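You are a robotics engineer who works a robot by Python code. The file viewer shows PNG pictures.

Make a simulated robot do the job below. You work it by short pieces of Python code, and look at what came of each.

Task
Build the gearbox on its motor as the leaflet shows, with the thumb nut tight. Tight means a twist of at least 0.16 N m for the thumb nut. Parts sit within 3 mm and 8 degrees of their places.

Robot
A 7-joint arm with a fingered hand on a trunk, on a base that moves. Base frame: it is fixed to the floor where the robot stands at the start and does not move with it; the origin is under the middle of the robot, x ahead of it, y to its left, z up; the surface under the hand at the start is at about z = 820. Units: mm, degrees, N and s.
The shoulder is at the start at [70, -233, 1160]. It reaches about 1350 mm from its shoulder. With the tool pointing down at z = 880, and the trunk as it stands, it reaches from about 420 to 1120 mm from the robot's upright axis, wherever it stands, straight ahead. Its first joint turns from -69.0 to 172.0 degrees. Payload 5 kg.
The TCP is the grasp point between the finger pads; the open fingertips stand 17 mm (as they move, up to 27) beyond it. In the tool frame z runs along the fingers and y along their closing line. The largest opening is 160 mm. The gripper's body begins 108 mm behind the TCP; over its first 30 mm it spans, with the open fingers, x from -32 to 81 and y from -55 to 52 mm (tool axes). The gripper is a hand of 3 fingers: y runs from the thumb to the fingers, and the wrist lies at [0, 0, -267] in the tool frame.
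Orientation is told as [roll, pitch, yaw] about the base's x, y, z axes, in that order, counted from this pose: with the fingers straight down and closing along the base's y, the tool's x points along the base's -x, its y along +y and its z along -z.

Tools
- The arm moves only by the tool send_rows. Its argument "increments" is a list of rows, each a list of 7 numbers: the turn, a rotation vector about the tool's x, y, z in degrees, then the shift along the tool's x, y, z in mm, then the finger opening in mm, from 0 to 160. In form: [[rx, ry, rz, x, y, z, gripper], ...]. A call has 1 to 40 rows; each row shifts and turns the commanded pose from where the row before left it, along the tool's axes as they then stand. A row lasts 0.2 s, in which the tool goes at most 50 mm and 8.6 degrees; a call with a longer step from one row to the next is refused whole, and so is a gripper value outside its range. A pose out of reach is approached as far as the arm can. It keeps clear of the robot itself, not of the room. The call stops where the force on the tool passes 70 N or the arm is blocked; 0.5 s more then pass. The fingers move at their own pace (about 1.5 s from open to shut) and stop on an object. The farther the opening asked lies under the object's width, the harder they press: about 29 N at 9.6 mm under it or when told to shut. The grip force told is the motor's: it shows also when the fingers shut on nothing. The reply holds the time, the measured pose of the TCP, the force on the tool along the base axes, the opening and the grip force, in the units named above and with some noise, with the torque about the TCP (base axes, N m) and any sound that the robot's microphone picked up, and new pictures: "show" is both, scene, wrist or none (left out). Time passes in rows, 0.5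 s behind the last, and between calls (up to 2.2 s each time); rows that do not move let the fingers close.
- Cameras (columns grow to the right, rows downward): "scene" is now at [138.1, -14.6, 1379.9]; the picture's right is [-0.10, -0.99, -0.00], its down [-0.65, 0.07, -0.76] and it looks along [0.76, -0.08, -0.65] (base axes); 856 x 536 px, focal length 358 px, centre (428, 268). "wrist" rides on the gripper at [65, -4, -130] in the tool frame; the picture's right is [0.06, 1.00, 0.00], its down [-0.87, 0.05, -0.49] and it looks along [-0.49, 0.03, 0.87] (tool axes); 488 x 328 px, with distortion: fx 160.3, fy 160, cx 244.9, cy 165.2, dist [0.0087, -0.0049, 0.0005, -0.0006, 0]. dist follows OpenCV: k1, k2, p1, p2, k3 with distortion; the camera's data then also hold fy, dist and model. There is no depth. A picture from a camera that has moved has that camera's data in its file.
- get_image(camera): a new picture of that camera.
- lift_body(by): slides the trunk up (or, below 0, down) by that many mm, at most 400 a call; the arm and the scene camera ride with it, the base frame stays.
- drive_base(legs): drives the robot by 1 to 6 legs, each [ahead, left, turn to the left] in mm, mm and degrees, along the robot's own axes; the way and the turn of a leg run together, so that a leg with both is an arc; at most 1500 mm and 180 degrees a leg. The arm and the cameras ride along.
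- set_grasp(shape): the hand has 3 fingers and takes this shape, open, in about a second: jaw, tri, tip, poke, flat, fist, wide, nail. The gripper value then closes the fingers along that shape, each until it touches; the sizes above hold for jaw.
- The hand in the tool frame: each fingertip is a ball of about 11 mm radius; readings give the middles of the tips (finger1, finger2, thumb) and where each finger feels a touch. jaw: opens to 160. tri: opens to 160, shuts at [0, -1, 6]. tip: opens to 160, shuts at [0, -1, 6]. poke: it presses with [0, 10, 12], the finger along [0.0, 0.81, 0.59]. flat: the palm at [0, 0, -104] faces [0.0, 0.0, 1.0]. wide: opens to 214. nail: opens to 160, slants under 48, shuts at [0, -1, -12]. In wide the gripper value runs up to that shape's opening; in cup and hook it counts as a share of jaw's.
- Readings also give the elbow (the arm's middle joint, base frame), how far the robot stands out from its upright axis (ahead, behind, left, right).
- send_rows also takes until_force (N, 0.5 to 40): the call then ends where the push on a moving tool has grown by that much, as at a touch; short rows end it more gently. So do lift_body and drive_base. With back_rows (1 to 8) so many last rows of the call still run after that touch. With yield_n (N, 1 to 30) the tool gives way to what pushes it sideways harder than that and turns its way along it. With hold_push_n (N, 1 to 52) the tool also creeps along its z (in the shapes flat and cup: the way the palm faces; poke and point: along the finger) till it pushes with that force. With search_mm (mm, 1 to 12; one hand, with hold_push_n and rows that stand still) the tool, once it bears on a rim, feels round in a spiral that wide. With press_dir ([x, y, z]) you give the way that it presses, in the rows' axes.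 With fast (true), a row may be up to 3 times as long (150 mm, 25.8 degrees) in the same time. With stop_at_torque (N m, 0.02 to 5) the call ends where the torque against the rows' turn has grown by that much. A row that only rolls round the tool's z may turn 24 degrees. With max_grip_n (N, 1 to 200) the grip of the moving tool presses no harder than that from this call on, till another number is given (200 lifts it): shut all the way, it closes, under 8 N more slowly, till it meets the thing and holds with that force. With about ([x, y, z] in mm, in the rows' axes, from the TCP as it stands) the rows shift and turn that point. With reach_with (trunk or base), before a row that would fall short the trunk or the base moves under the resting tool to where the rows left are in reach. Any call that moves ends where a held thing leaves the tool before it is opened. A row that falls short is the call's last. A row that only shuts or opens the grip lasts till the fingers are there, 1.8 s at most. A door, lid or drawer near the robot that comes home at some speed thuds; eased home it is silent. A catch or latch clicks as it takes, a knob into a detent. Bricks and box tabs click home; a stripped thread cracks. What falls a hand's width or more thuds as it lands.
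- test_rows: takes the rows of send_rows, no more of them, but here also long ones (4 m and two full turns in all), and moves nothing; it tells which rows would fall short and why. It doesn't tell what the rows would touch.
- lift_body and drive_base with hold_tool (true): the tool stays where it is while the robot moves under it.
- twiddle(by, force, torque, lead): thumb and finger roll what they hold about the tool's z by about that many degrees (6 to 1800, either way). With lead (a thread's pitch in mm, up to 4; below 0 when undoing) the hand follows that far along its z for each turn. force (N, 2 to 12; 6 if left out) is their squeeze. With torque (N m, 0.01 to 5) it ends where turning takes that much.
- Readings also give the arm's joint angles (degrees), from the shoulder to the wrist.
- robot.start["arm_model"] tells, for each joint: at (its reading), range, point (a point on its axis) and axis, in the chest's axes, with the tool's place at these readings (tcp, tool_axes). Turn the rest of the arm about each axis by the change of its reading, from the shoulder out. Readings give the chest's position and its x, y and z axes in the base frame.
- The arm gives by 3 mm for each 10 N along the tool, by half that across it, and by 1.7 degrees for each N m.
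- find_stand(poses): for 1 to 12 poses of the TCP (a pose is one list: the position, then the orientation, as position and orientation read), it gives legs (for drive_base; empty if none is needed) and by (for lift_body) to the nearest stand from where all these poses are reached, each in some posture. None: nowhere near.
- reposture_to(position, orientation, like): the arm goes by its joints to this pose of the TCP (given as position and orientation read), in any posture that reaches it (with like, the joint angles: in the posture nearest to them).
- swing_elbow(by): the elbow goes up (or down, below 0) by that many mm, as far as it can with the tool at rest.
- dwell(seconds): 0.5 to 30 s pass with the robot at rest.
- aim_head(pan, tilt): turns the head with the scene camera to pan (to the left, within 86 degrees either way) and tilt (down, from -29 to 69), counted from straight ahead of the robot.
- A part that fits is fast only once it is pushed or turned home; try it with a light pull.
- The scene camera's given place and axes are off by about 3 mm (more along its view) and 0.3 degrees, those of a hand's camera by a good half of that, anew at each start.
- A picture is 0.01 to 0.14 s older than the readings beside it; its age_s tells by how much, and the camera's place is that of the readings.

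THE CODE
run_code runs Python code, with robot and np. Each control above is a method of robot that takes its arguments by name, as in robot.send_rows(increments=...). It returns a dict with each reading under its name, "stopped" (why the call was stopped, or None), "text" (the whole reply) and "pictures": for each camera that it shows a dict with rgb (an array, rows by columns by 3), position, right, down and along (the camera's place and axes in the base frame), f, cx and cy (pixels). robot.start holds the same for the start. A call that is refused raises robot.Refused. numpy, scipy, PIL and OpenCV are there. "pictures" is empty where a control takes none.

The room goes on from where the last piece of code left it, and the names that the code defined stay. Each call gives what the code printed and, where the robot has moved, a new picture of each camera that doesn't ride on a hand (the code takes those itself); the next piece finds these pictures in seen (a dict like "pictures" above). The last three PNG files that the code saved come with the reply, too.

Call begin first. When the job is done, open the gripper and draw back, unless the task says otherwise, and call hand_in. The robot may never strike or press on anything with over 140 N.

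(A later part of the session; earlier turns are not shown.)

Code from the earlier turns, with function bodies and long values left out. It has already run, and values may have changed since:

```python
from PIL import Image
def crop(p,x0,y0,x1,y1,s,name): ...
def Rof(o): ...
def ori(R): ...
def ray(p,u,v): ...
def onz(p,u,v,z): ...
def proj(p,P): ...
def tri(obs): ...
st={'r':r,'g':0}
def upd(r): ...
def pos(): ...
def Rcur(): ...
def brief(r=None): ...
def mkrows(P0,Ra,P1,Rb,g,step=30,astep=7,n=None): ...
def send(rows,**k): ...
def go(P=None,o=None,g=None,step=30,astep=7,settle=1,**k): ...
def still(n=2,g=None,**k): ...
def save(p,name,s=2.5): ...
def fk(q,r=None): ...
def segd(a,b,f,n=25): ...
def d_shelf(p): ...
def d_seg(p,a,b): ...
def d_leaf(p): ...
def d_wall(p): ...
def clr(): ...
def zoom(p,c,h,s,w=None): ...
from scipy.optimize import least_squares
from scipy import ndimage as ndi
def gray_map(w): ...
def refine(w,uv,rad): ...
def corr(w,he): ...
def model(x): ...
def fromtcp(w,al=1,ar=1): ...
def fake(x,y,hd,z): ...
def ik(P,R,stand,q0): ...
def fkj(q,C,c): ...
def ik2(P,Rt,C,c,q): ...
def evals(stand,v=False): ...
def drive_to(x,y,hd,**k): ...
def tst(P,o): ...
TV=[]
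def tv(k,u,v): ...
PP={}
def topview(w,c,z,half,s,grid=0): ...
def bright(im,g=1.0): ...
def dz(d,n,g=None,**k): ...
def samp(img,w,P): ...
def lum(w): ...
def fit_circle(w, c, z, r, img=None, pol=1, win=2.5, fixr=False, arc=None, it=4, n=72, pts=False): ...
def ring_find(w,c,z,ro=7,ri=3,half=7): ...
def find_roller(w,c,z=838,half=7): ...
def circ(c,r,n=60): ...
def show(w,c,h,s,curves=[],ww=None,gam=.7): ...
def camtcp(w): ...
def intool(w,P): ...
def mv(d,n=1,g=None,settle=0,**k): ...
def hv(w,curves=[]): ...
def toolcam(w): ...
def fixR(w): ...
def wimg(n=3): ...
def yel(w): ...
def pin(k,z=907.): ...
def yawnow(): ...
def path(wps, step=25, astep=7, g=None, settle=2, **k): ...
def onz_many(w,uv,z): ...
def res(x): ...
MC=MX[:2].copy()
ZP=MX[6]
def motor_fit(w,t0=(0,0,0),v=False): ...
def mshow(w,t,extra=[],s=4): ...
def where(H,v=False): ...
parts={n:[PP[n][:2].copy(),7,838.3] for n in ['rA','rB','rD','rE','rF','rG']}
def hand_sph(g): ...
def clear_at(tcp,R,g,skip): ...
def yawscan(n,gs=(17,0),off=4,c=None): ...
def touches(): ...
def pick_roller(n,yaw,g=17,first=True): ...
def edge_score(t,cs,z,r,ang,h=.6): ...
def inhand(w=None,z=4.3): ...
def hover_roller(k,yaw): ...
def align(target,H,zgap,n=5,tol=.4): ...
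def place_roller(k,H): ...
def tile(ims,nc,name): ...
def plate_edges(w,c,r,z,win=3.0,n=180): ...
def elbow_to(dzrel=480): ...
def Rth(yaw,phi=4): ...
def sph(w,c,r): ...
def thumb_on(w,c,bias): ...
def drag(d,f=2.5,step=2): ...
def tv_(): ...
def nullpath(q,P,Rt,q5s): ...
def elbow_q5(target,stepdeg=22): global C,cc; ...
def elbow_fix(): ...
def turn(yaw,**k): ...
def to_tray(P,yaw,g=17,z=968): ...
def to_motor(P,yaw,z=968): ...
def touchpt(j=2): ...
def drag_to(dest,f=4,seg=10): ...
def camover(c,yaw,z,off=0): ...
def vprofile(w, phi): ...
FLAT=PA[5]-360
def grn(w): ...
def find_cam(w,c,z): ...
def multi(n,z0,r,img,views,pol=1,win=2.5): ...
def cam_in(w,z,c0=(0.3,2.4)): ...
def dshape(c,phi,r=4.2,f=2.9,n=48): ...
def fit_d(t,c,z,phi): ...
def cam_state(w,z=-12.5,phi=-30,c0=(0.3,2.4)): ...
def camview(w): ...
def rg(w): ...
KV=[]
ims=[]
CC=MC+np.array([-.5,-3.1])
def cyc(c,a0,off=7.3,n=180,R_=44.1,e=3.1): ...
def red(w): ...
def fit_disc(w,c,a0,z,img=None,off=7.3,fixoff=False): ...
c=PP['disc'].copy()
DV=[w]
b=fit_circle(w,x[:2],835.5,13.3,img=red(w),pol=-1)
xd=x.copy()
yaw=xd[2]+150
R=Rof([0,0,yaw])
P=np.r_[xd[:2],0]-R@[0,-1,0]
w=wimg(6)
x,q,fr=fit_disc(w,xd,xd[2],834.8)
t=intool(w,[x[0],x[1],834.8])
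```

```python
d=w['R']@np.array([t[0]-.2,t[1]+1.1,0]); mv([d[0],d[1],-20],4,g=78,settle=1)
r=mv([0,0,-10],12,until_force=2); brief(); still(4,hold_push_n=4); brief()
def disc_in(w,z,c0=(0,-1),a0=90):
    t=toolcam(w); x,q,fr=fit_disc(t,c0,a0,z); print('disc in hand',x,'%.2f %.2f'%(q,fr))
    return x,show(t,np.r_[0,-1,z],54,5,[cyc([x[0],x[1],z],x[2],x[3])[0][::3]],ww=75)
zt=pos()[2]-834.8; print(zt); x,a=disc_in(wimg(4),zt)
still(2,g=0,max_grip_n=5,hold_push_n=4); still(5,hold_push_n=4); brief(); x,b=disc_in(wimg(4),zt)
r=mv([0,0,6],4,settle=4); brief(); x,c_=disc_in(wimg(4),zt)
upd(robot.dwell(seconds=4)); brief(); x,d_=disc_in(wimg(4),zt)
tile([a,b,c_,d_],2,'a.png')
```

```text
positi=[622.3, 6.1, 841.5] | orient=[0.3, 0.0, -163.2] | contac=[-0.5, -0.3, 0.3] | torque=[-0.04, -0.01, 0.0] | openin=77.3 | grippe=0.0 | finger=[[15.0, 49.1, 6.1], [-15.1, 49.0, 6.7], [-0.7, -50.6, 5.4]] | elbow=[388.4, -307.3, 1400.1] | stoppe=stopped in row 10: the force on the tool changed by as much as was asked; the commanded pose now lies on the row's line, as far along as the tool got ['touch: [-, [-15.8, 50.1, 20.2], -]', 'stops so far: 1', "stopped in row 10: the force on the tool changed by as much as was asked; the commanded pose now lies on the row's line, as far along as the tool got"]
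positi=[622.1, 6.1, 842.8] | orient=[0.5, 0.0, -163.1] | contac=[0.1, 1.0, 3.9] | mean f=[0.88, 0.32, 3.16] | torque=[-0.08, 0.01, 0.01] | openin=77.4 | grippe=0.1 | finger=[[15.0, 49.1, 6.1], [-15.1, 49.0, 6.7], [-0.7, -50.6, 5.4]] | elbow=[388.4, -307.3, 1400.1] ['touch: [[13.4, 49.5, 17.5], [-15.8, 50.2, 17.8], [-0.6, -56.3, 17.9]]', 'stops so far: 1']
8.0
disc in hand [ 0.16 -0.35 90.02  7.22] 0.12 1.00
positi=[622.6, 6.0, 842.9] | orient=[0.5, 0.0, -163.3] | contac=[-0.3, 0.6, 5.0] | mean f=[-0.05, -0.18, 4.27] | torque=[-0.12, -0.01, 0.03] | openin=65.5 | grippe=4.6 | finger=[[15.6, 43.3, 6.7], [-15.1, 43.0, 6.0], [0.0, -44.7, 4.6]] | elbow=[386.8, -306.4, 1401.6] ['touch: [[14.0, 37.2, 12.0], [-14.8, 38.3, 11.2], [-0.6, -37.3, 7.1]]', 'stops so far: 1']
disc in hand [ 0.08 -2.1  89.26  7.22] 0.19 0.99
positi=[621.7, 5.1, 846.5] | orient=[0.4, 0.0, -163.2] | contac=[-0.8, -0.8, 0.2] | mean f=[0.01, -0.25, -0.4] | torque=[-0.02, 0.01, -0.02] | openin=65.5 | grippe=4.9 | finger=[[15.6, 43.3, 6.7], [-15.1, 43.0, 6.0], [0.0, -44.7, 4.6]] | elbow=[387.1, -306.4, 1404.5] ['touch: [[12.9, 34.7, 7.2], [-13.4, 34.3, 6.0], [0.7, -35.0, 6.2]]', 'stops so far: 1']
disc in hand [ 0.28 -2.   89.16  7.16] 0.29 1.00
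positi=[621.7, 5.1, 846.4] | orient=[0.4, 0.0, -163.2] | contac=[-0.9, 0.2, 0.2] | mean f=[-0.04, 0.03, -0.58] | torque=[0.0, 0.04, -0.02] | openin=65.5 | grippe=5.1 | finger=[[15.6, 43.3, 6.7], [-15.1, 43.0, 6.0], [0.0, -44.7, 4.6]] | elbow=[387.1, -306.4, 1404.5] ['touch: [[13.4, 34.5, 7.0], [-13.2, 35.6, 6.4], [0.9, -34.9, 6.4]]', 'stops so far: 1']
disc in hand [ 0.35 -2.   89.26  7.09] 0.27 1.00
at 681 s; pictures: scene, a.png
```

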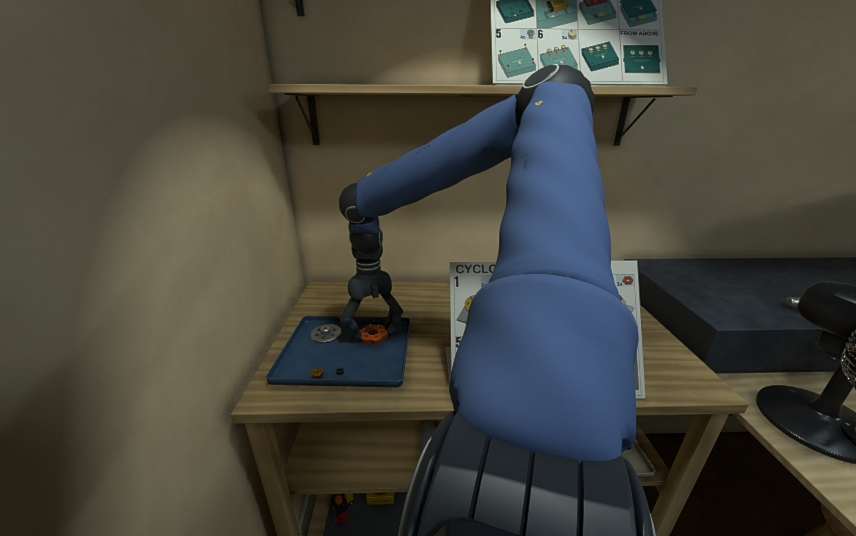

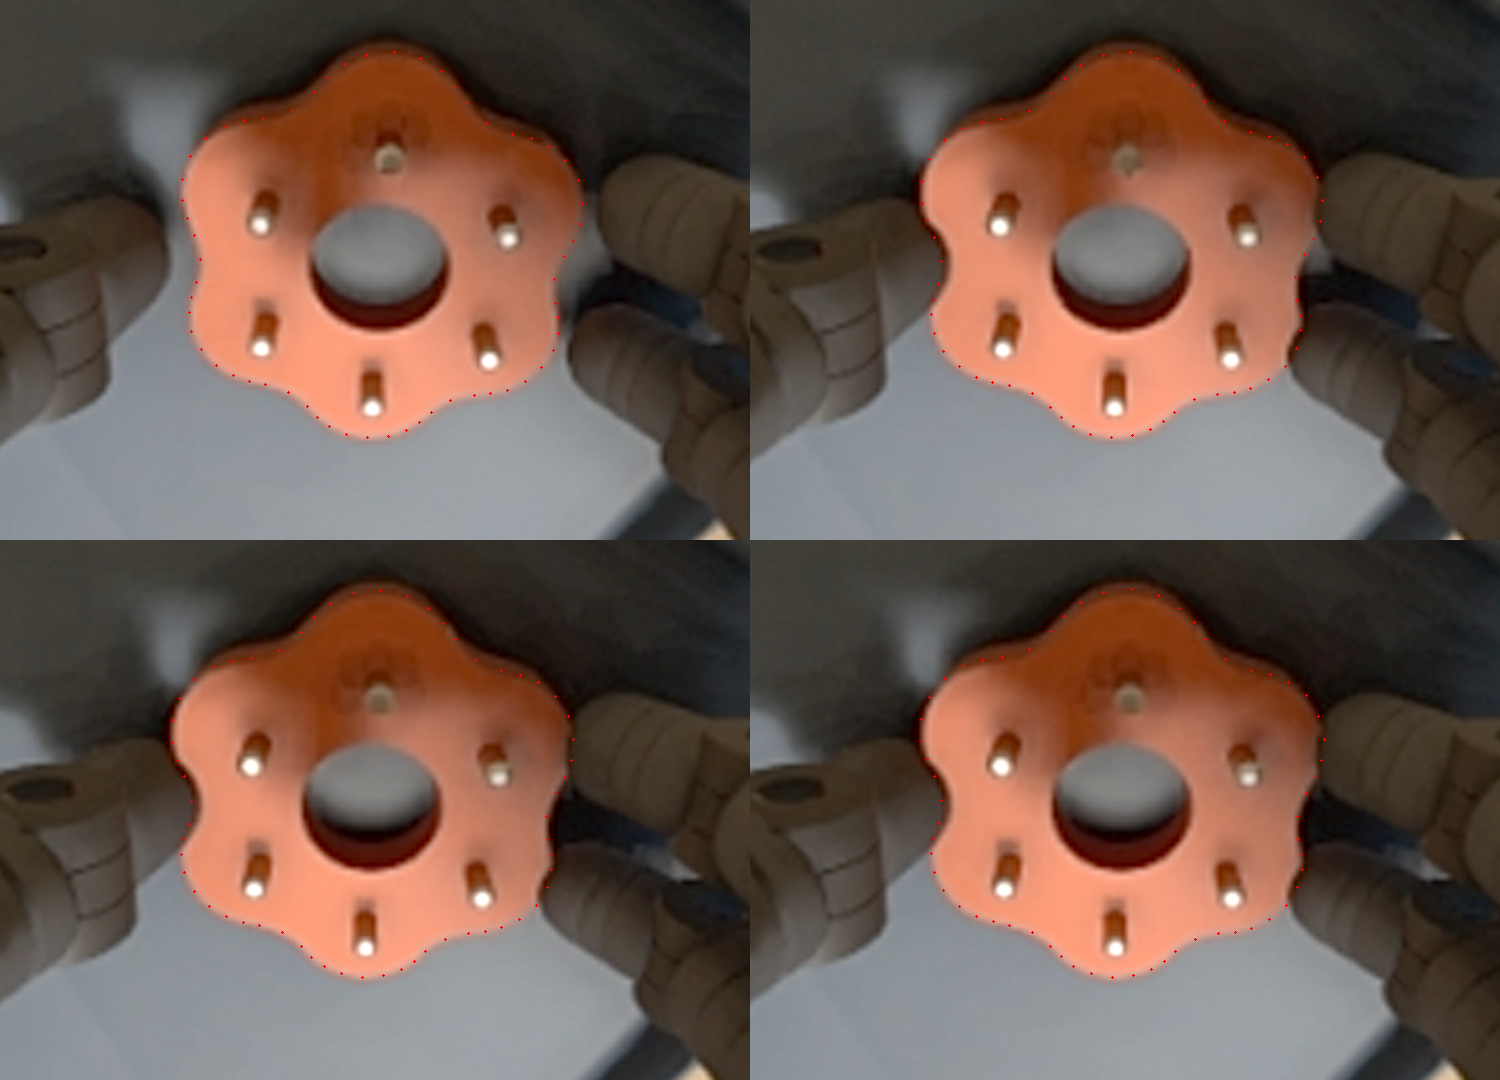

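```python
mv([0,0,20],5,settle=2); w=wimg(8); t=toolcam(w)
def bore(t,zt,zb,c0=(0.3,-2)):
    R_=t['f32'][...,0]; 
    tp=fit_circle(t,c0,zt,13,img=R_,pol=-1,win=2.5,pts=True)
    bt=fit_circle(t,tp[0],zb,tp[1],img=t['f32'][...,2]+t['f32'][...,1],pol=1,win=3,fixr=True,arc=(125,235),n=40,pts=True)
    return tp,bt
for z in (5.5,6.5,7.5,8.5):
    tp,bt=bore(t,z,18.3); print(z,tp[:3],bt[:3],fit_disc(t,(0,-2),90,z)[0])
tp,bt=bore(t,6.5,18.3)
Image.fromarray(show(t,tp[0],24,14,[np.c_[tp[4],np.full(len(tp[4]),6.5)],np.c_[bt[4],np.full(len(bt[4]),18.3)]])).save('a.png')
```

```text
5.5 (array([ 1.08, -1.83,  5.5 ]), np.float64(13.176776843548081), np.float64(0.092734062603542)) (array([ 1.46, -4.22, 18.3 ]), np.float64(13.176776843548081), np.float64(0.4875019391994373)) [ 1.89 -2.14 89.34  7.49]
6.5 (array([ 0.6 , -1.81,  6.5 ]), np.float64(13.271029215439446), np.float64(0.09796183820962234)) (array([-1.15, -1.93, 18.3 ]), np.float64(13.271029215439446), np.float64(0.22461848549703411)) [ 1.41 -2.13 89.34  7.24]
7.5 (array([ 0.13, -1.79,  7.5 ]), np.float64(13.370390691275553), np.float64(0.09464001595002536)) (array([-1.06, -1.96, 18.3 ]), np.float64(13.370390691275553), np.float64(0.24172554036138916)) [ 0.9  -2.11 89.29  7.02]
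8.5 (array([-0.35, -1.77,  8.5 ]), np.float64(13.46780301802615), np.float64(0.09274477512427026)) (array([-3.71, -1.57, 18.3 ]), np.float64(13.46780301802615), np.float64(0.10113440908376159)) [ 0.44 -2.11 89.29  6.76]
at 682 s; pictures: scene, a.png
```

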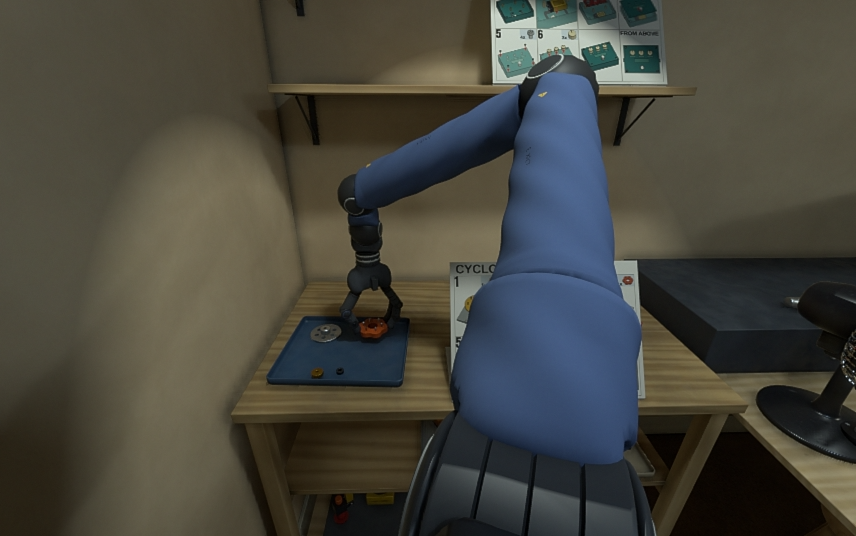

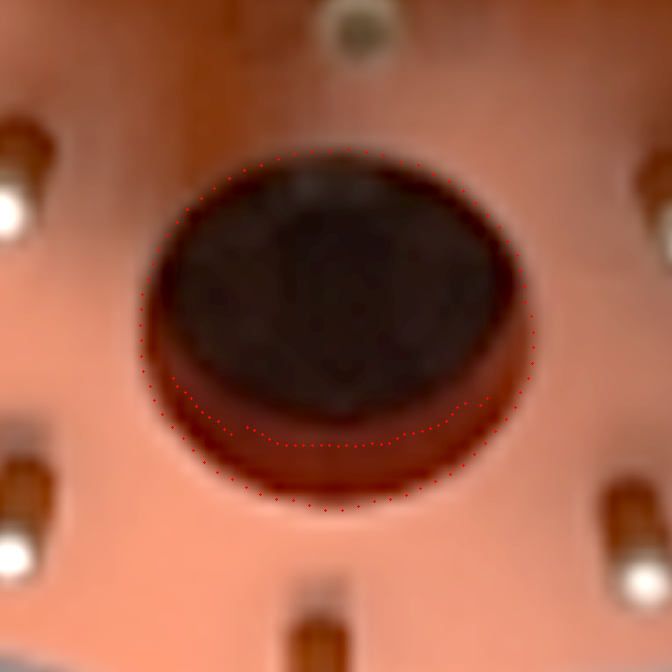

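```python
HD=np.array([.5,-1.9,18.3]); yaw=173.0; R=Rof([0,0,yaw]); T=np.r_[CC,0]-R@HD; T[2]=972; del parts['disc']
to_motor(T,yaw,z=972); brief(); clr()
def dshow(w,t,s=4):
    hv_=lambda P:camtcp(w)+P@w['R'].T
    return mshow(w,t,[circ(pin(j,ZP+14)+t,7,16) for j in range(7)]+[circ(np.r_[CC,ZP+11]+t,13,24)],s=s)
w,t,cur=where(HD,True); print(cur-np.r_[CC,ZP])
d=np.r_[CC,ZP+56]-cur; mv(d,2,settle=1); mv([0,0,-32],8,until_force=2,settle=2); brief()
w,t,cur=where(HD,True); print(cur-np.r_[CC,ZP],ori(w['R']))
Image.fromarray(dshow(w,t,6)).save('a.png')
```

```text
positi=[709.6, -463.3, 970.2] | orient=[-0.1, 0.2, 172.9] | contac=[-0.1, -0.7, -0.3] | mean f=[0.29, -0.23, -0.53] | torque=[0.04, -0.01, 0.03] | openin=65.6 | grippe=4.5 | finger=[[15.6, 43.3, 6.7], [-15.1, 43.0, 6.0], [0.0, -44.7, 4.6]] | elbow=[268.4, -417.4, 1471.2] ['touch: [[12.9, 35.3, 7.0], [-13.5, 35.2, 7.2], [0.6, -34.6, 6.6]]', 'stops so far: 1']
clear(axis) shelf 110/112 leaf 278/225 wall 671/671 q [22.8, 129.4, -72.5, 78.0, -53.2, 43.0, -140.3]
motor_fit [ 1.42  0.84 -2.16] 85 res 0.16
[-1.34 -1.09 59.04]
positi=[711.0, -462.6, 935.9] | orient=[-0.1, 0.2, 172.9] | contac=[-0.3, -0.6, -0.4] | mean f=[-0.13, 0.0, -0.65] | torque=[0.01, -0.01, 0.06] | openin=65.6 | grippe=5.4 | finger=[[15.6, 43.3, 6.7], [-15.1, 43.0, 6.0], [0.0, -44.7, 4.6]] | elbow=[275.5, -427.5, 1448.5] ['touch: [[12.8, 34.9, 7.4], [-13.3, 35.1, 7.5], [1.1, -34.6, 6.3]]', 'stops so far: 1']
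motor_fit [ 0.47 -0.88  0.25] 89 res 0.19
[ 0.61  0.16 22.99] [  0.05   0.15 172.88]
at 694 s; pictures: scene, a.png
```

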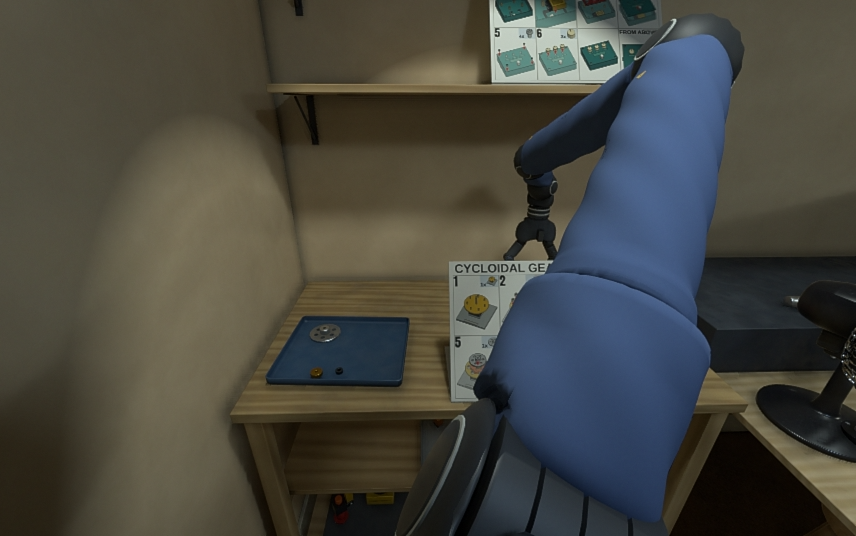

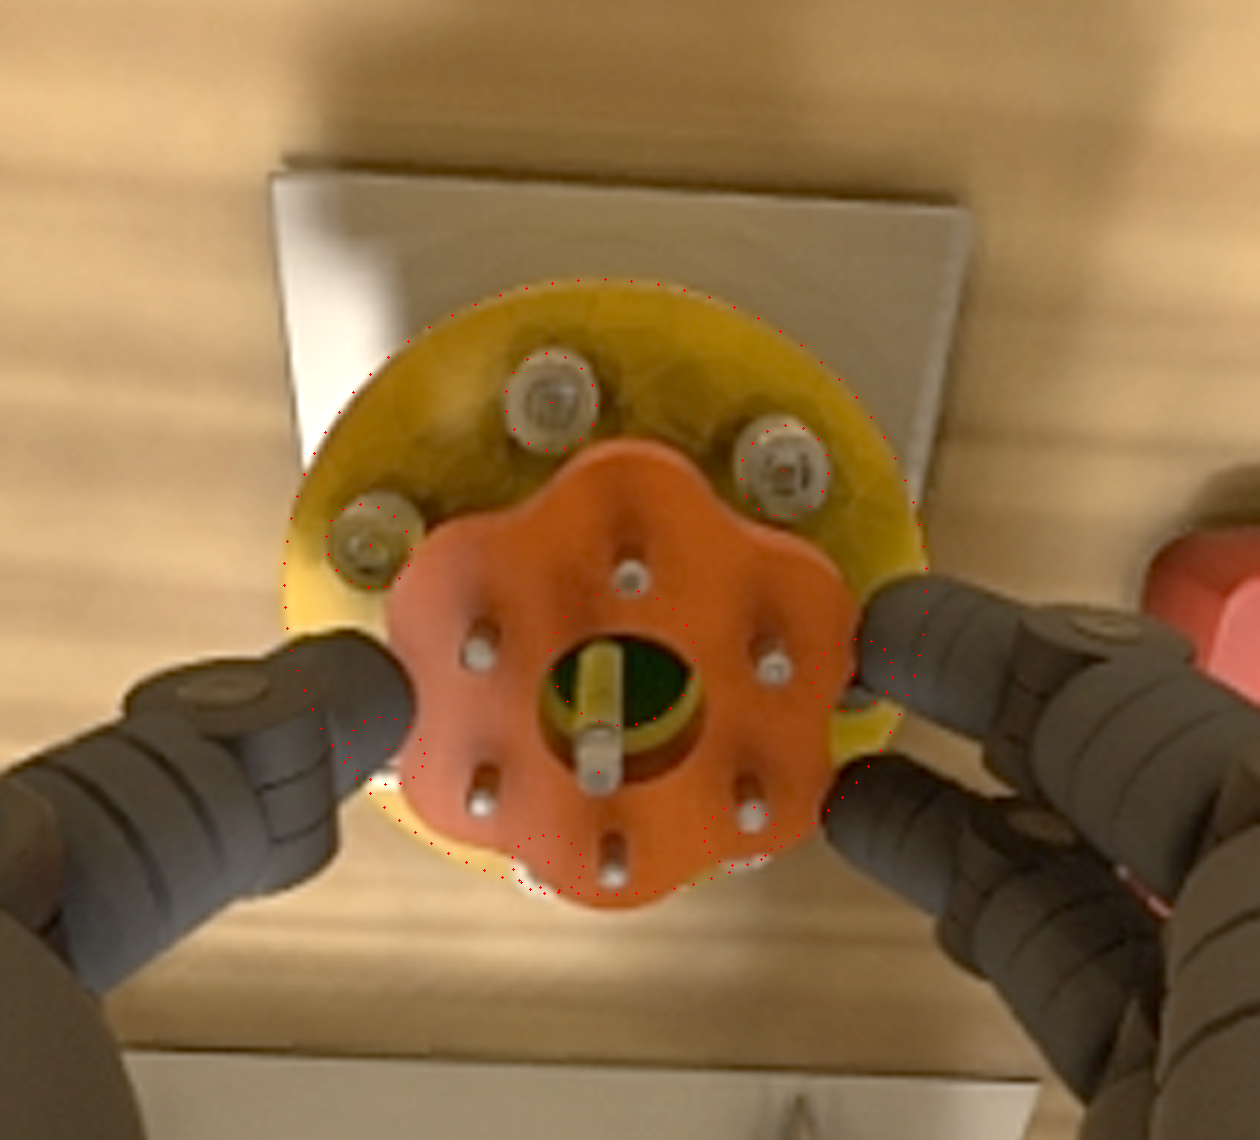

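```python
w,t,d=align(np.r_[CC,ZP+14],HD,2.5,tol=.3); x,a=disc_in(w,6.7,(0.5,-1.9)); print(ori(w['R']))
r=mv([d[0]*.3,d[1]*.3,-10+d[2]],14,until_force=2); still(2); brief()
w,t,cur=where(HD,True); print(cur-np.r_[CC,ZP]); x,a=disc_in(w,6.7,(0.5,-1.9))
Image.fromarray(dshow(w,t,6)).save('a.png')
```

```text
err [-0.61 -0.17 -6.45]
  err [ 0.   -0.09  0.07]
disc in hand [ 1.53 -1.64 89.02  7.24] 0.49 0.88
[  0.05   0.15 172.83]
positi=[709.5, -462.7, 920.3] | orient=[0.1, 0.3, 173.0] | contac=[1.1, -0.3, 0.2] | mean f=[1.2, -0.66, 0.58] | torque=[-0.04, -0.04, 0.07] | openin=65.7 | grippe=5.0 | finger=[[14.6, 44.3, 5.3], [-15.1, 43.0, 6.0], [0.0, -44.7, 4.6]] | elbow=[281.4, -430.2, 1444.2] ['touch: [[11.0, 38.2, 8.7], [-12.8, 34.9, 6.7], [-0.2, -35.2, 6.4]]', 'stops so far: 1']
motor_fit [-0.02 -0.26  0.01] 103 res 0.18
[-0.2   0.69  7.82]
disc in hand [ 1.31 -1.88 89.47  7.53] 0.39 0.84
at 699 s; pictures: scene, a.png
```

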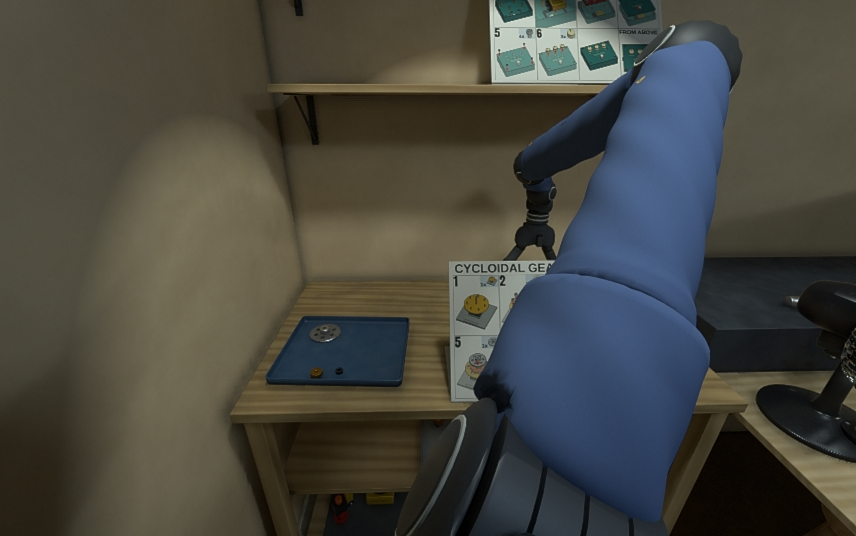

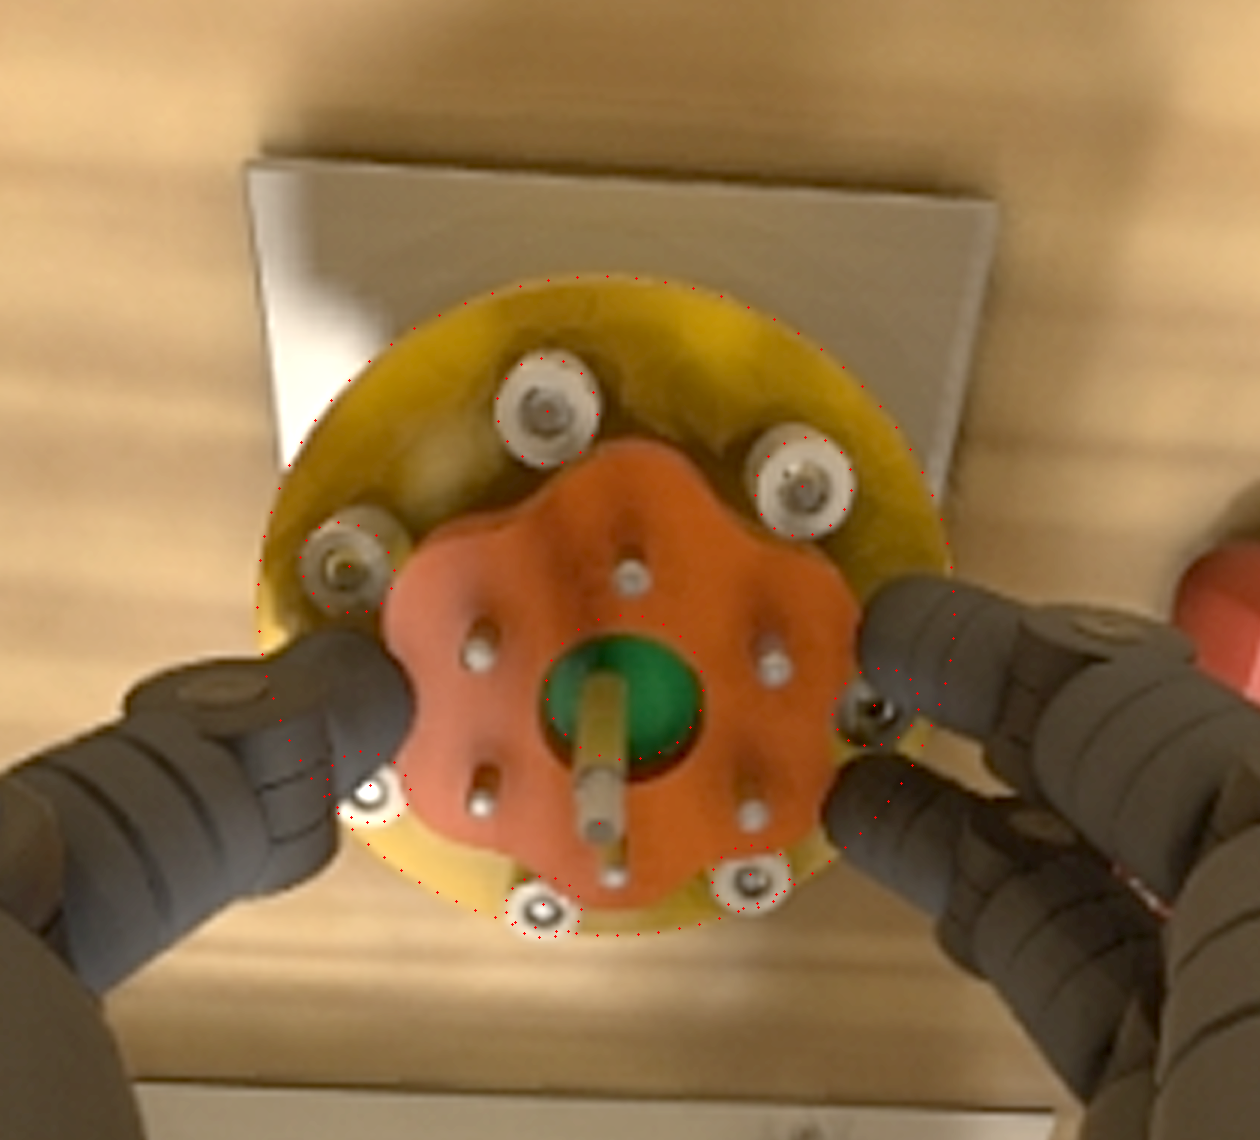

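```python
still(4,g=76); brief(); mv([0,0,14],4,settle=1); still(5,g=130); brief()
w=wimg(6); t=w['t']=motor_fit(w,v=True); EV=[w]
for z in (11,12,13): print(z,fit_disc(w,CC+t[:2],FLAT,ZP+z+t[2],img=w['f32'][...,0]-1.3*w['f32'][...,1]),CC+t[:2])
Image.fromarray(mshow(w,t,[circ(pin(j,ZP+14)+t,7,16) for j in range(7)]+[cyc(np.r_[CC,ZP+11.5]+t,FLAT)[0][::2]],s=6)).save('a.png')
```

```text
positi=[709.3, -462.5, 920.2] | orient=[0.0, 0.1, 172.9] | contac=[0.7, 0.4, 0.8] | mean f=[0.77, -0.15, 0.23] | torque=[-0.03, -0.02, -0.01] | openin=75.6 | grippe=0.1 | finger=[[15.7, 48.8, 6.3], [-15.1, 49.3, 6.7], [0.0, -49.9, 4.4]] | elbow=[281.4, -430.2, 1444.2] ['stops so far: 1']
positi=[708.9, -462.4, 934.0] | orient=[0.0, 0.1, 172.9] | contac=[0.0, 0.7, 0.3] | mean f=[0.07, -0.12, 0.1] | torque=[0.0, -0.02, -0.04] | openin=130.8 | grippe=0.1 | finger=[[14.9, 75.3, 7.6], [-14.7, 76.4, 7.0], [-0.5, -77.3, 5.2]] | elbow=[275.6, -427.4, 1451.4] ['stops so far: 1']
motor_fit [ 0.68 -0.12 -0.31] 112 res 0.21
11 (array([ 709.68, -460.93,  -98.21,    6.85]), np.float64(0.3016817850447479), np.float64(1.0)) [ 710.3  -462.08]
12 (array([ 710.14, -460.95,  -97.97,    7.12]), np.float64(0.34084802546651394), np.float64(1.0)) [ 710.3  -462.08]
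13 (array([ 710.58, -460.99,  -97.83,    7.36]), np.float64(0.32830331021314996), np.float64(1.0)) [ 710.3  -462.08]
at 704 s; pictures: scene, a.png
```

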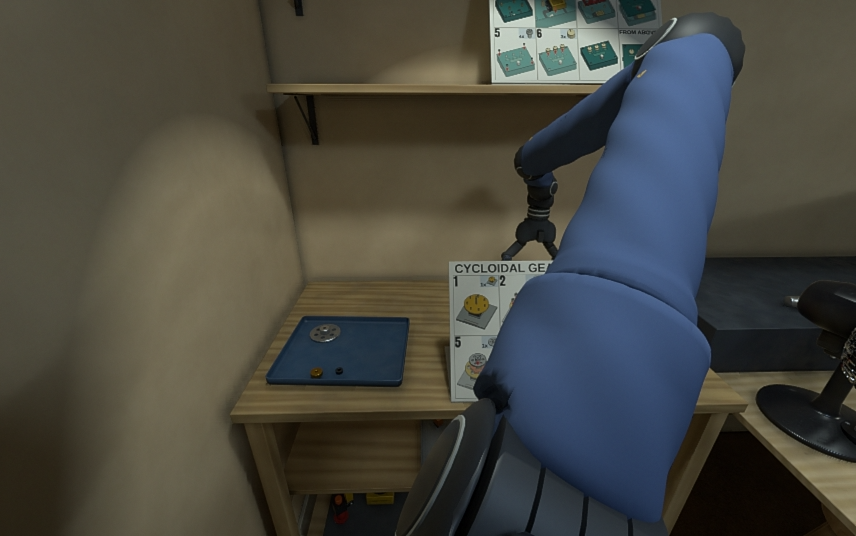

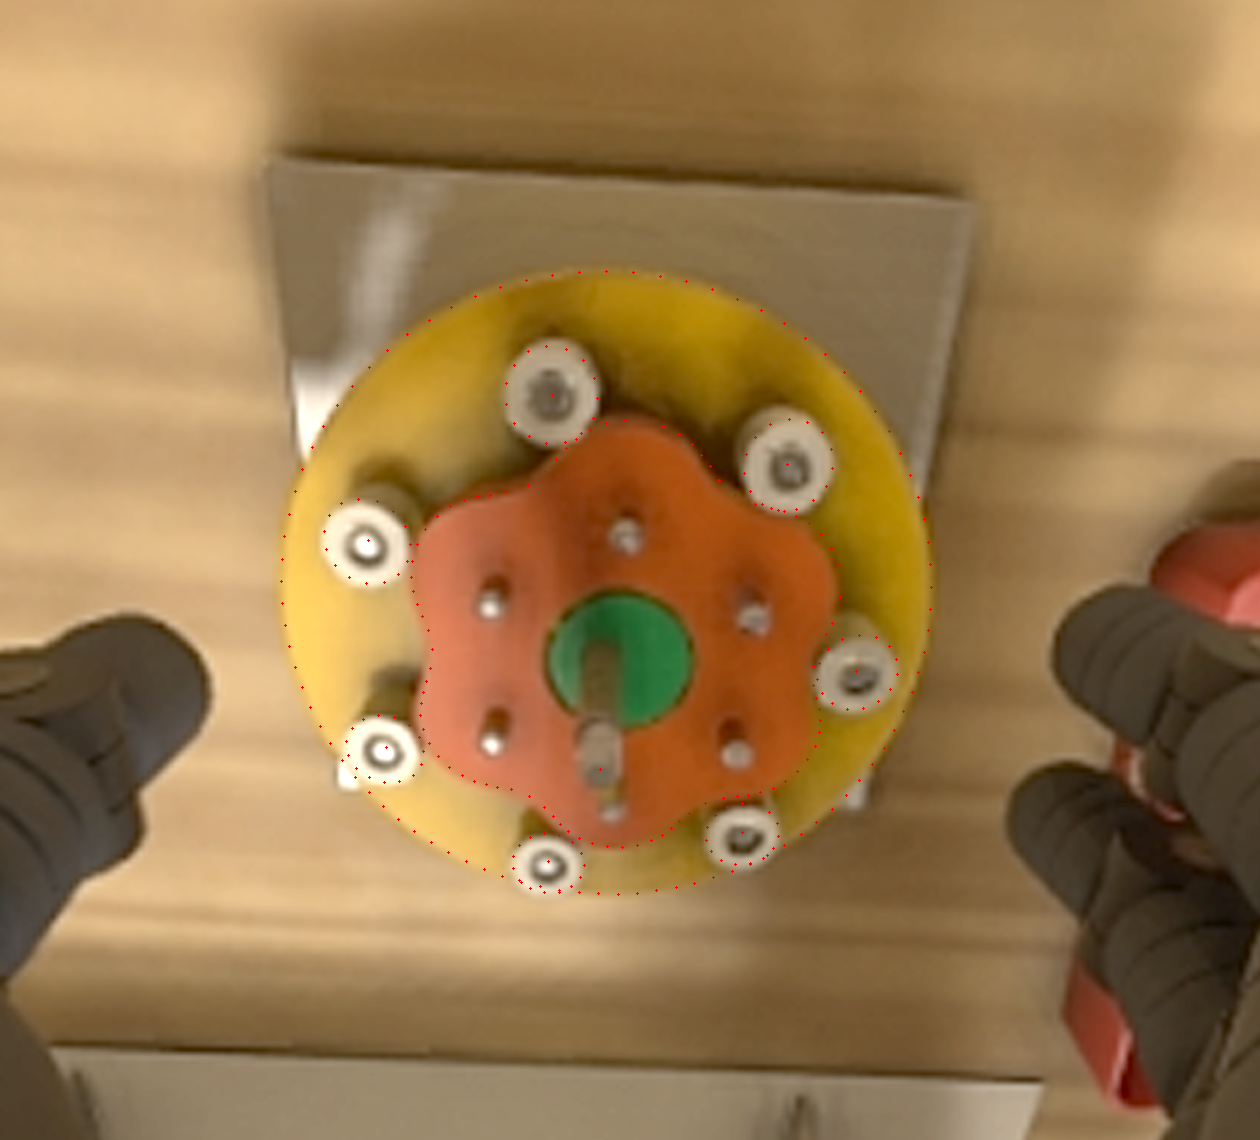

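```python
still(3,g=160)
for yaw,off,z in [(173,0,900),(120,70,900),(60,70,900)]:
    path([(camover(MC,yaw,z,off),yaw)],step=10,settle=3); w=wimg(6); t=w['t']=motor_fit(w,v=True); EV.append(w)
clr()
def dpins(x,t=np.zeros(3)):
    a=np.radians(x[2]+np.arange(6)*60); return np.stack([x[0]+x[3]*np.cos(a),x[1]+x[3]*np.sin(a),np.full(6,x[4])],1)+t
x=np.array([*CC,-67.5,24.5,ZP+21])
def refine2(w,uv,rad=4):
    f=w['f32']; g=(f[...,1]+f[...,2])/(2*f[...,0]+8); uv=np.array(uv,float)
    for it in range(6):
        yy,xx=np.mgrid[-8:8.01:.25,-8:8.01:.25]; v=ndi.map_coordinates(g,[uv[1]+yy,uv[0]+xx],order=1); m=np.hypot(xx,yy)<rad
        lo=np.percentile(v[m],15); hi=v[m].max(); wt=np.clip((v-lo)/(hi-lo)-0.5,0,0.3)*m
        uv=uv+[(wt*xx).sum()/wt.sum(),(wt*yy).sum()/wt.sum()]
    return uv
for it in range(2):
    ob=[[refine2(w,q,5) for q in proj(w,dpins(x,w['t']))] for w in EV]
    s=least_squares(lambda x:np.concatenate([(proj(w,dpins(x,w['t']))-np.array(o)).ravel() for w,o in zip(EV,ob)]),x,loss='cauchy',f_scale=.3); x=s.x
print(x-[*MC,0,0,ZP],np.median(np.abs(s.fun))); DP=x.copy()
tile([show(w,np.r_[MC,ZP+12]+w['t'],60,4.5,[dpins(x,w['t'])]) for w in EV[1:]],3,'a.png')
```

```text
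motor_fit [0.39 0.03 0.44] 110 res 0.11
motor_fit [0.7  0.29 0.08] 154 res 0.21
motor_fit [-0.57 -0.66  0.56] 152 res 0.12
clear(axis) shelf 162/167 leaf 217/215 wall 683/683 q [43.1, 122.7, -73.9, 76.5, -69.7, 28.4, -35.8]
[ -0.78  -2.46 -66.59  24.54  22.15] 0.2655184225584861
at 712 s; pictures: scene, a.png
```

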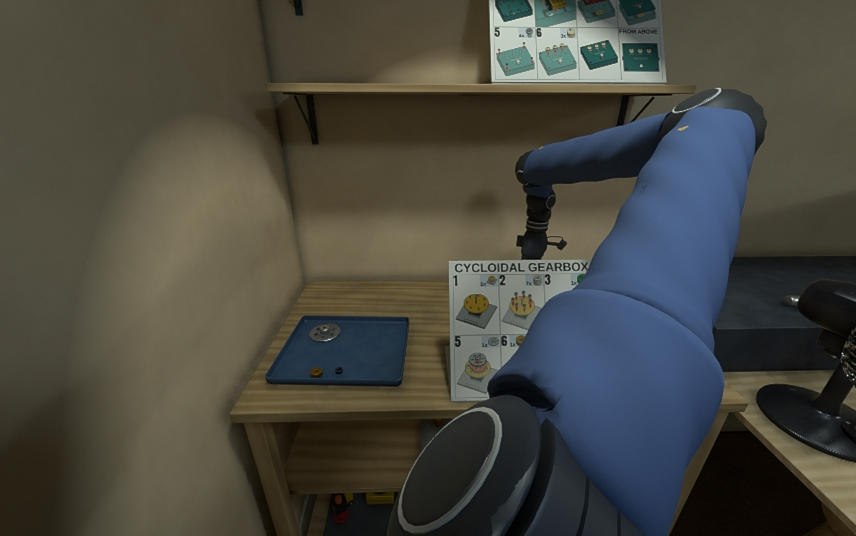

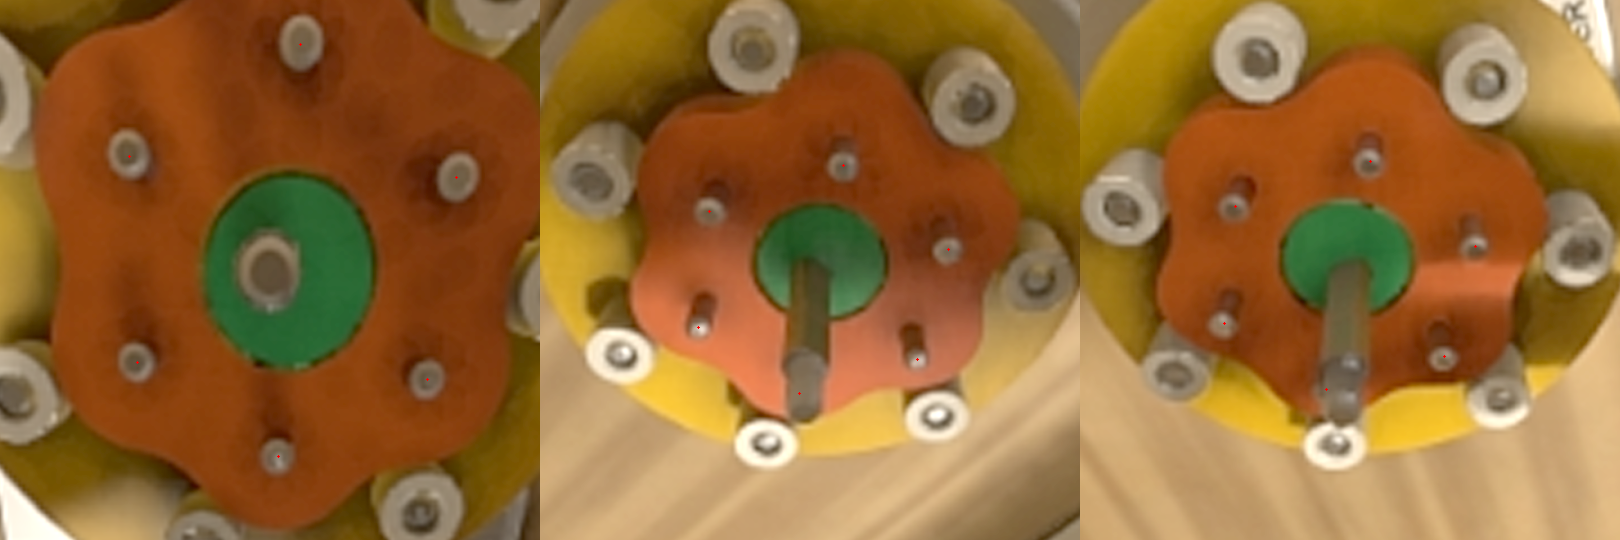

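```python
path([([*pos()[:2],968],None)],step=12,settle=0)
c=PP['hub'].copy(); yaw=-20; P=camover(c,yaw,880,30); print(P)
to_tray(P,yaw,g=60); clr(); brief()
w=wimg(6); OV=[w]
o=fit_circle(w,c,829.3,41,win=4); print(o)
P=camover(c,yaw,872,66); path([(P,yaw)],step=10,settle=3); w=wimg(6); OV.append(w)
o2=fit_circle(w,c,829.3,41,win=4); print(o2)
tile([show(v,np.r_[o[0][:2],835],56,7,[circ(o[0],o[1],60)]) for v in OV],2,'a.png')
```

```text
[687.4  128.18 880.  ]
clear(axis) shelf 207/211 leaf 268/342 wall 131/131 q [-25.5, 118.8, 2.2, 89.6, -63.7, 25.7, 95.0]
positi=[687.1, 127.8, 881.3] | orient=[0.1, 0.1, -20.3] | contac=[1.1, -0.3, 0.3] | mean f=[0.21, -0.14, -0.14] | torque=[0.0, 0.0, -0.02] | openin=60.9 | grippe=0.0 | finger=[[15.1, 41.1, 7.1], [-15.7, 40.1, 5.7], [-0.1, -41.5, 4.3]] | elbow=[424.8, -197.6, 1390.7] ['stops so far: 1']
(array([651.69, 135.77, 829.3 ]), np.float64(40.553905490769594), np.float64(0.08989711742227158), np.float64(0.8888888888888888))
(array([653.59, 135.37, 829.3 ]), np.float64(40.46821348153552), np.float64(0.11739578888454005), np.float64(0.9166666666666666))
at 727 s; pictures: scene, a.png
```

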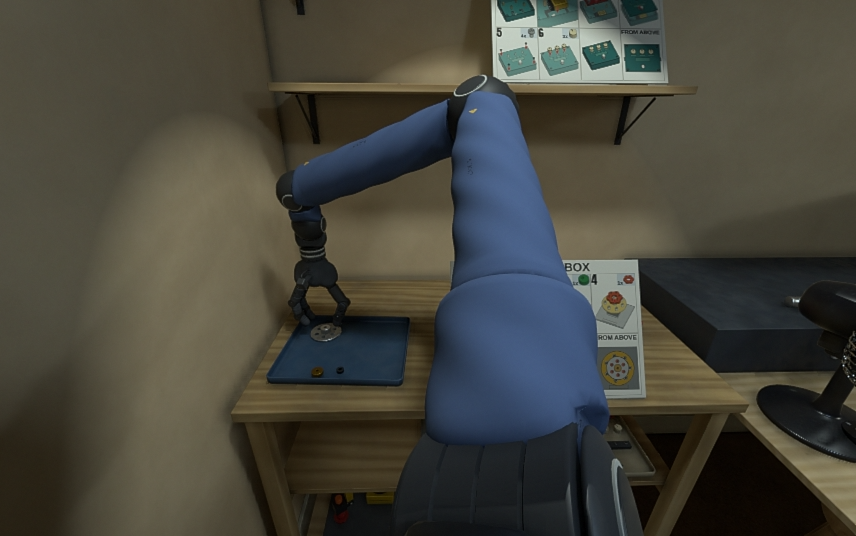

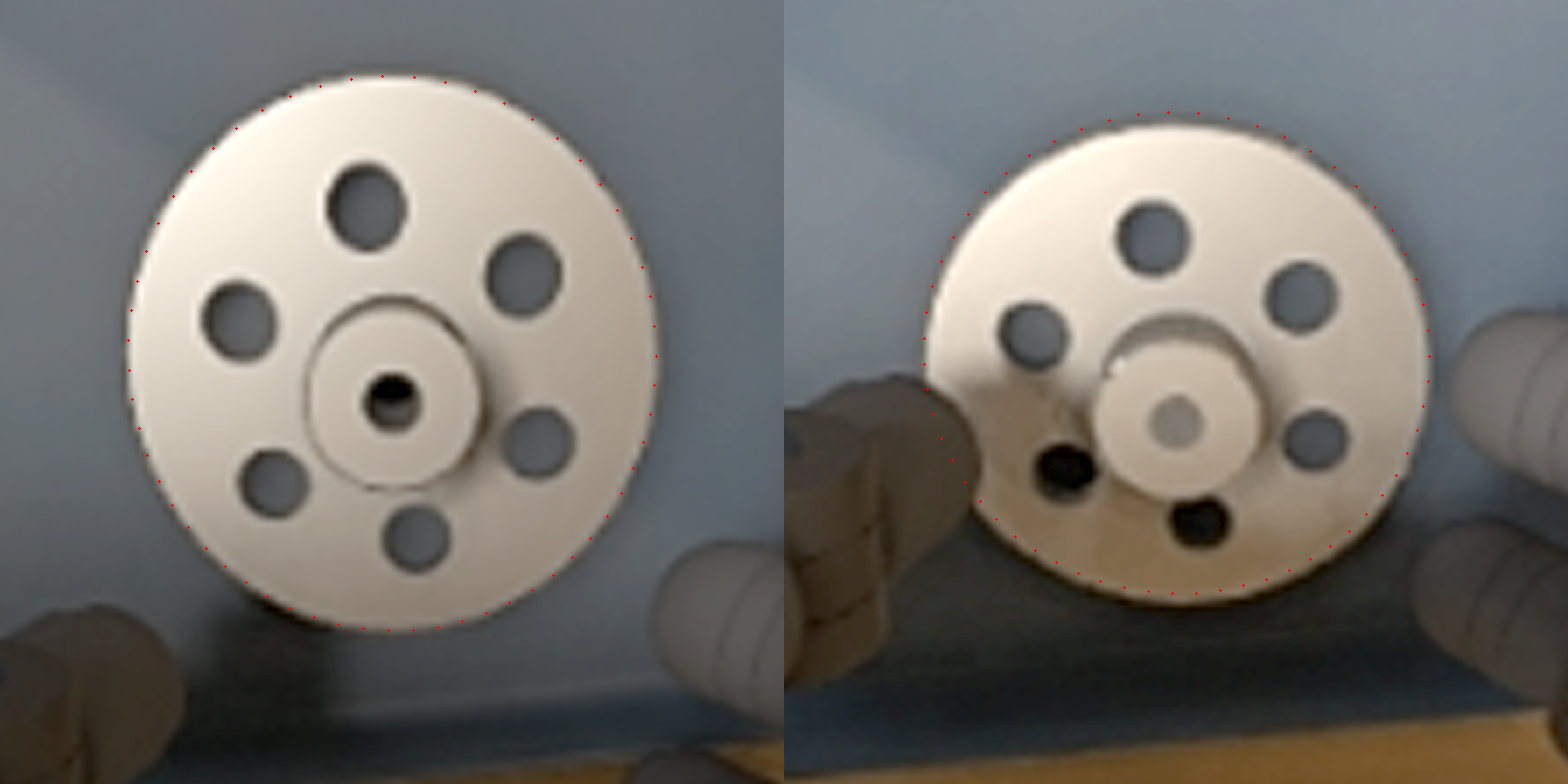

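```python
def fit_holes(w,c,z,a0=None,r=24.5,which=range(6)):
    L=np.log(lum(w)+5)
    if a0 is None:
        A=np.arange(0,60,1.); sc=[samp(L,w,np.array([[c[0]+r*np.cos(np.radians(a+60*j)),c[1]+r*np.sin(np.radians(a+60*j)),z] for j in range(6)])[:,None,:]+circ([0,0,0],3,9)[None]).mean() for a in A]; a0=A[np.argmin(sc)]
    H=[]
    for j in which:
        a=np.radians(a0+60*j); h=fit_circle(w,np.array(c[:2])+r*np.array([np.cos(a),np.sin(a)]),z,5.7,pol=-1,win=2.2); H.append((j,*h))
    G=[h for h in H if h[3]<.2 and abs(h[2]-5.6)<.7]
    f=lambda x:np.concatenate([h[1][:2]-x[:2]-x[3]*np.array([np.cos(np.radians(x[2]+60*h[0])),np.sin(np.radians(x[2]+60*h[0]))]) for h in G]+[[.3*(x[3]-24.5)]])
    s=least_squares(f,[c[0],c[1],a0,r],loss='cauchy',f_scale=.2); return s.x,len(G),np.round([h[2] for h in H],2),np.abs(s.fun).max()
for v in OV+[TV[1],TV[2]]:
    o=fit_circle(v,c,829.3,40.5,win=4); print(o[:3],fit_holes(v,o[0],829.3))
    for z in (843,845,847): print('   hub',fit_circle(v,o[0],z,4.2,pol=-1,win=2.5)[:3])
v=OV[0]; o=fit_circle(v,c,829.3,40.5,win=4); print(fit_circle(v,o[0],845,12,win=1.5))
```

```text
(array([651.69, 135.77, 829.3 ]), np.float64(40.55390548372647), np.float64(0.08989711739877393)) (array([651.66, 135.83,  51.77,  24.7 ]), 6, array([5.9 , 5.87, 5.87, 5.86, 5.82, 5.89]), np.float64(0.06064677548888539))
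   hub (array([651.84, 135.87, 843.  ]), np.float64(4.289447037269086), np.float64(0.01119986406844875))
   hub (array([651.49, 136.01, 845.  ]), np.float64(4.232880477720783), np.float64(0.008529893300866398))
   hub (array([651.13, 136.14, 847.  ]), np.float64(4.1791346404929115), np.float64(0.010342685864383139))
(array([653.59, 135.38, 829.3 ]), np.float64(40.46936981098758), np.float64(0.11742236674194118)) (array([653.51, 135.42,  52.  ,  24.51]), 6, array([5.69, 5.86, 5.84, 5.81, 5.82, 5.6 ]), np.float64(0.0659241961020598))
   hub (array([653.62, 135.43, 843.  ]), np.float64(4.297099836474444), np.float64(0.09245341963518605))
   hub (array([652.83, 135.71, 845.  ]), np.float64(4.243285887696873), np.float64(0.09135193565621291))
   hub (array([652.04, 136.01, 847.  ]), np.float64(4.189296886840984), np.float64(0.09186789026949471))
(array([652.73, 136.34, 829.3 ]), np.float64(41.14010495640054), np.float64(0.11218098436610902)) (array([653.31, 136.54,  52.02,  24.67]), 6, array([5.45, 5.68, 5.67, 5.73, 5.63, 5.9 ]), np.float64(0.1548233411973321))
   hub (array([653.63, 136.53, 843.  ]), np.float64(3.9762825940658026), np.float64(0.1309422952365995))
   hub (array([652.11, 136.25, 845.  ]), np.float64(3.919142581028109), np.float64(0.1078281579285727))
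   hub (array([650.58, 136.01, 847.  ]), np.float64(3.886613520733953), np.float64(0.13643154581555716))
(array([651.35, 134.85, 829.3 ]), np.float64(40.8408721311228), np.float64(0.17435198628564308)) (array([652.36, 135.  ,  51.94,  24.5 ]), 4, array([5.24, 5.6 , 5.53, 5.57, 5.54, 9.01]), np.float64(0.218570719841221))
   hub (array([652.63, 134.95, 843.  ]), np.float64(3.9391380835053282), np.float64(0.09971989253831537))
   hub (array([650.15, 134.6 , 845.  ]), np.float64(3.8936435126403954), np.float64(0.09959823071182172))
   hub (array([647.68, 134.24, 847.  ]), np.float64(3.8512315130282655), np.float64(0.099286184999267))
(array([651.24, 136.26, 845.  ]), np.float64(12.081831839093594), np.float64(0.10372120522390205), np.float64(1.0))
at 727 s; pictures: none, as the robot has not moved
```

```python
oc=np.array([652.6,135.6,843.3]); yaw=-10; R=Rof([0,0,yaw]); P=oc-R@[0,2.4,0]; P[2]=880
path([([P[0]-5,P[1]-30,885],yaw)],step=10); upd(robot.set_grasp(shape='nail')); still(8,g=30)
P[2]=858; path([([P[0],P[1],875],yaw),(P,yaw)],step=10,settle=3); clr()
w=wimg(4); o=fit_circle(w,oc,843.3,4.25,pol=0,win=3); t=intool(w,o[0]); print(o,t); a=show(w,o[0],50,5,[circ(o[0],o[1],20),circ(o[0],12.2,30)],ww=100)
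assert o[2]<.2 and abs(o[1]-4.2)<.4
d=w['R']@np.array([t[0]-.3,t[1]-2.4,0]); mv([d[0],d[1],-10],3,settle=1)
r=mv([0,0,-24],24,until_force=2); brief(); still(4,hold_push_n=3); brief()
w=wimg(4); t=toolcam(w); o=fit_circle(t,[.3,2.4],-15,4.25,pol=0,win=2.5); print(o); b=show(t,o[0],50,5,[circ(o[0],o[1],20),circ(o[0],12.2,30)],ww=100)
tile([a,b],1,'a.png')
```

```text
clear(axis) shelf 239/249 leaf 259/329 wall 134/134 q [-24.3, 118.5, 0.8, 95.4, -61.5, 22.5, 89.5]
(array([652.03, 135.16, 843.3 ]), np.float64(4.2909775495656515), np.float64(0.09569119981307361), np.float64(1.0)) [-1.63  2.61 14.36]
positi=[653.7, 133.3, 828.9] | orient=[-0.1, -0.3, -9.9] | contac=[0.5, -0.7, 1.2] | torque=[0.02, 0.01, 0.03] | openin=30.9 | grippe=0.0 | finger=[[15.0, 24.8, -12.1], [-14.5, 26.2, -12.4], [0.0, -26.9, -13.3]] | elbow=[431.2, -199.2, 1376.6] | stoppe=stopped in row 22: the force on the tool changed by as much as was asked; the commanded pose now lies on the row's line, as far along as the tool got ['touch: [[17.9, 19.1, -1.1], -, -]', 'stops so far: 1', "stopped in row 22: the force on the tool changed by as much as was asked; the commanded pose now lies on the row's line, as far along as the tool got"]
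positi=[652.6, 133.3, 828.6] | orient=[-0.1, -0.3, -9.9] | contac=[0.0, 0.1, 3.0] | mean f=[-0.22, -0.35, 2.31] | torque=[0.04, 0.06, 0.0] | openin=30.5 | grippe=0.0 | finger=[[15.0, 24.8, -12.1], [-14.5, 26.2, -12.4], [0.0, -26.9, -13.3]] | elbow=[434.0, -199.7, 1373.7] ['touch: [[16.9, 19.1, -2.2], -, -]', 'stops so far: 1']
(array([  0.04,   2.65, -15.  ]), np.float64(4.246347530343079), np.float64(0.0026537531105512713), np.float64(1.0))
at 742 s; pictures: scene, a.png
```

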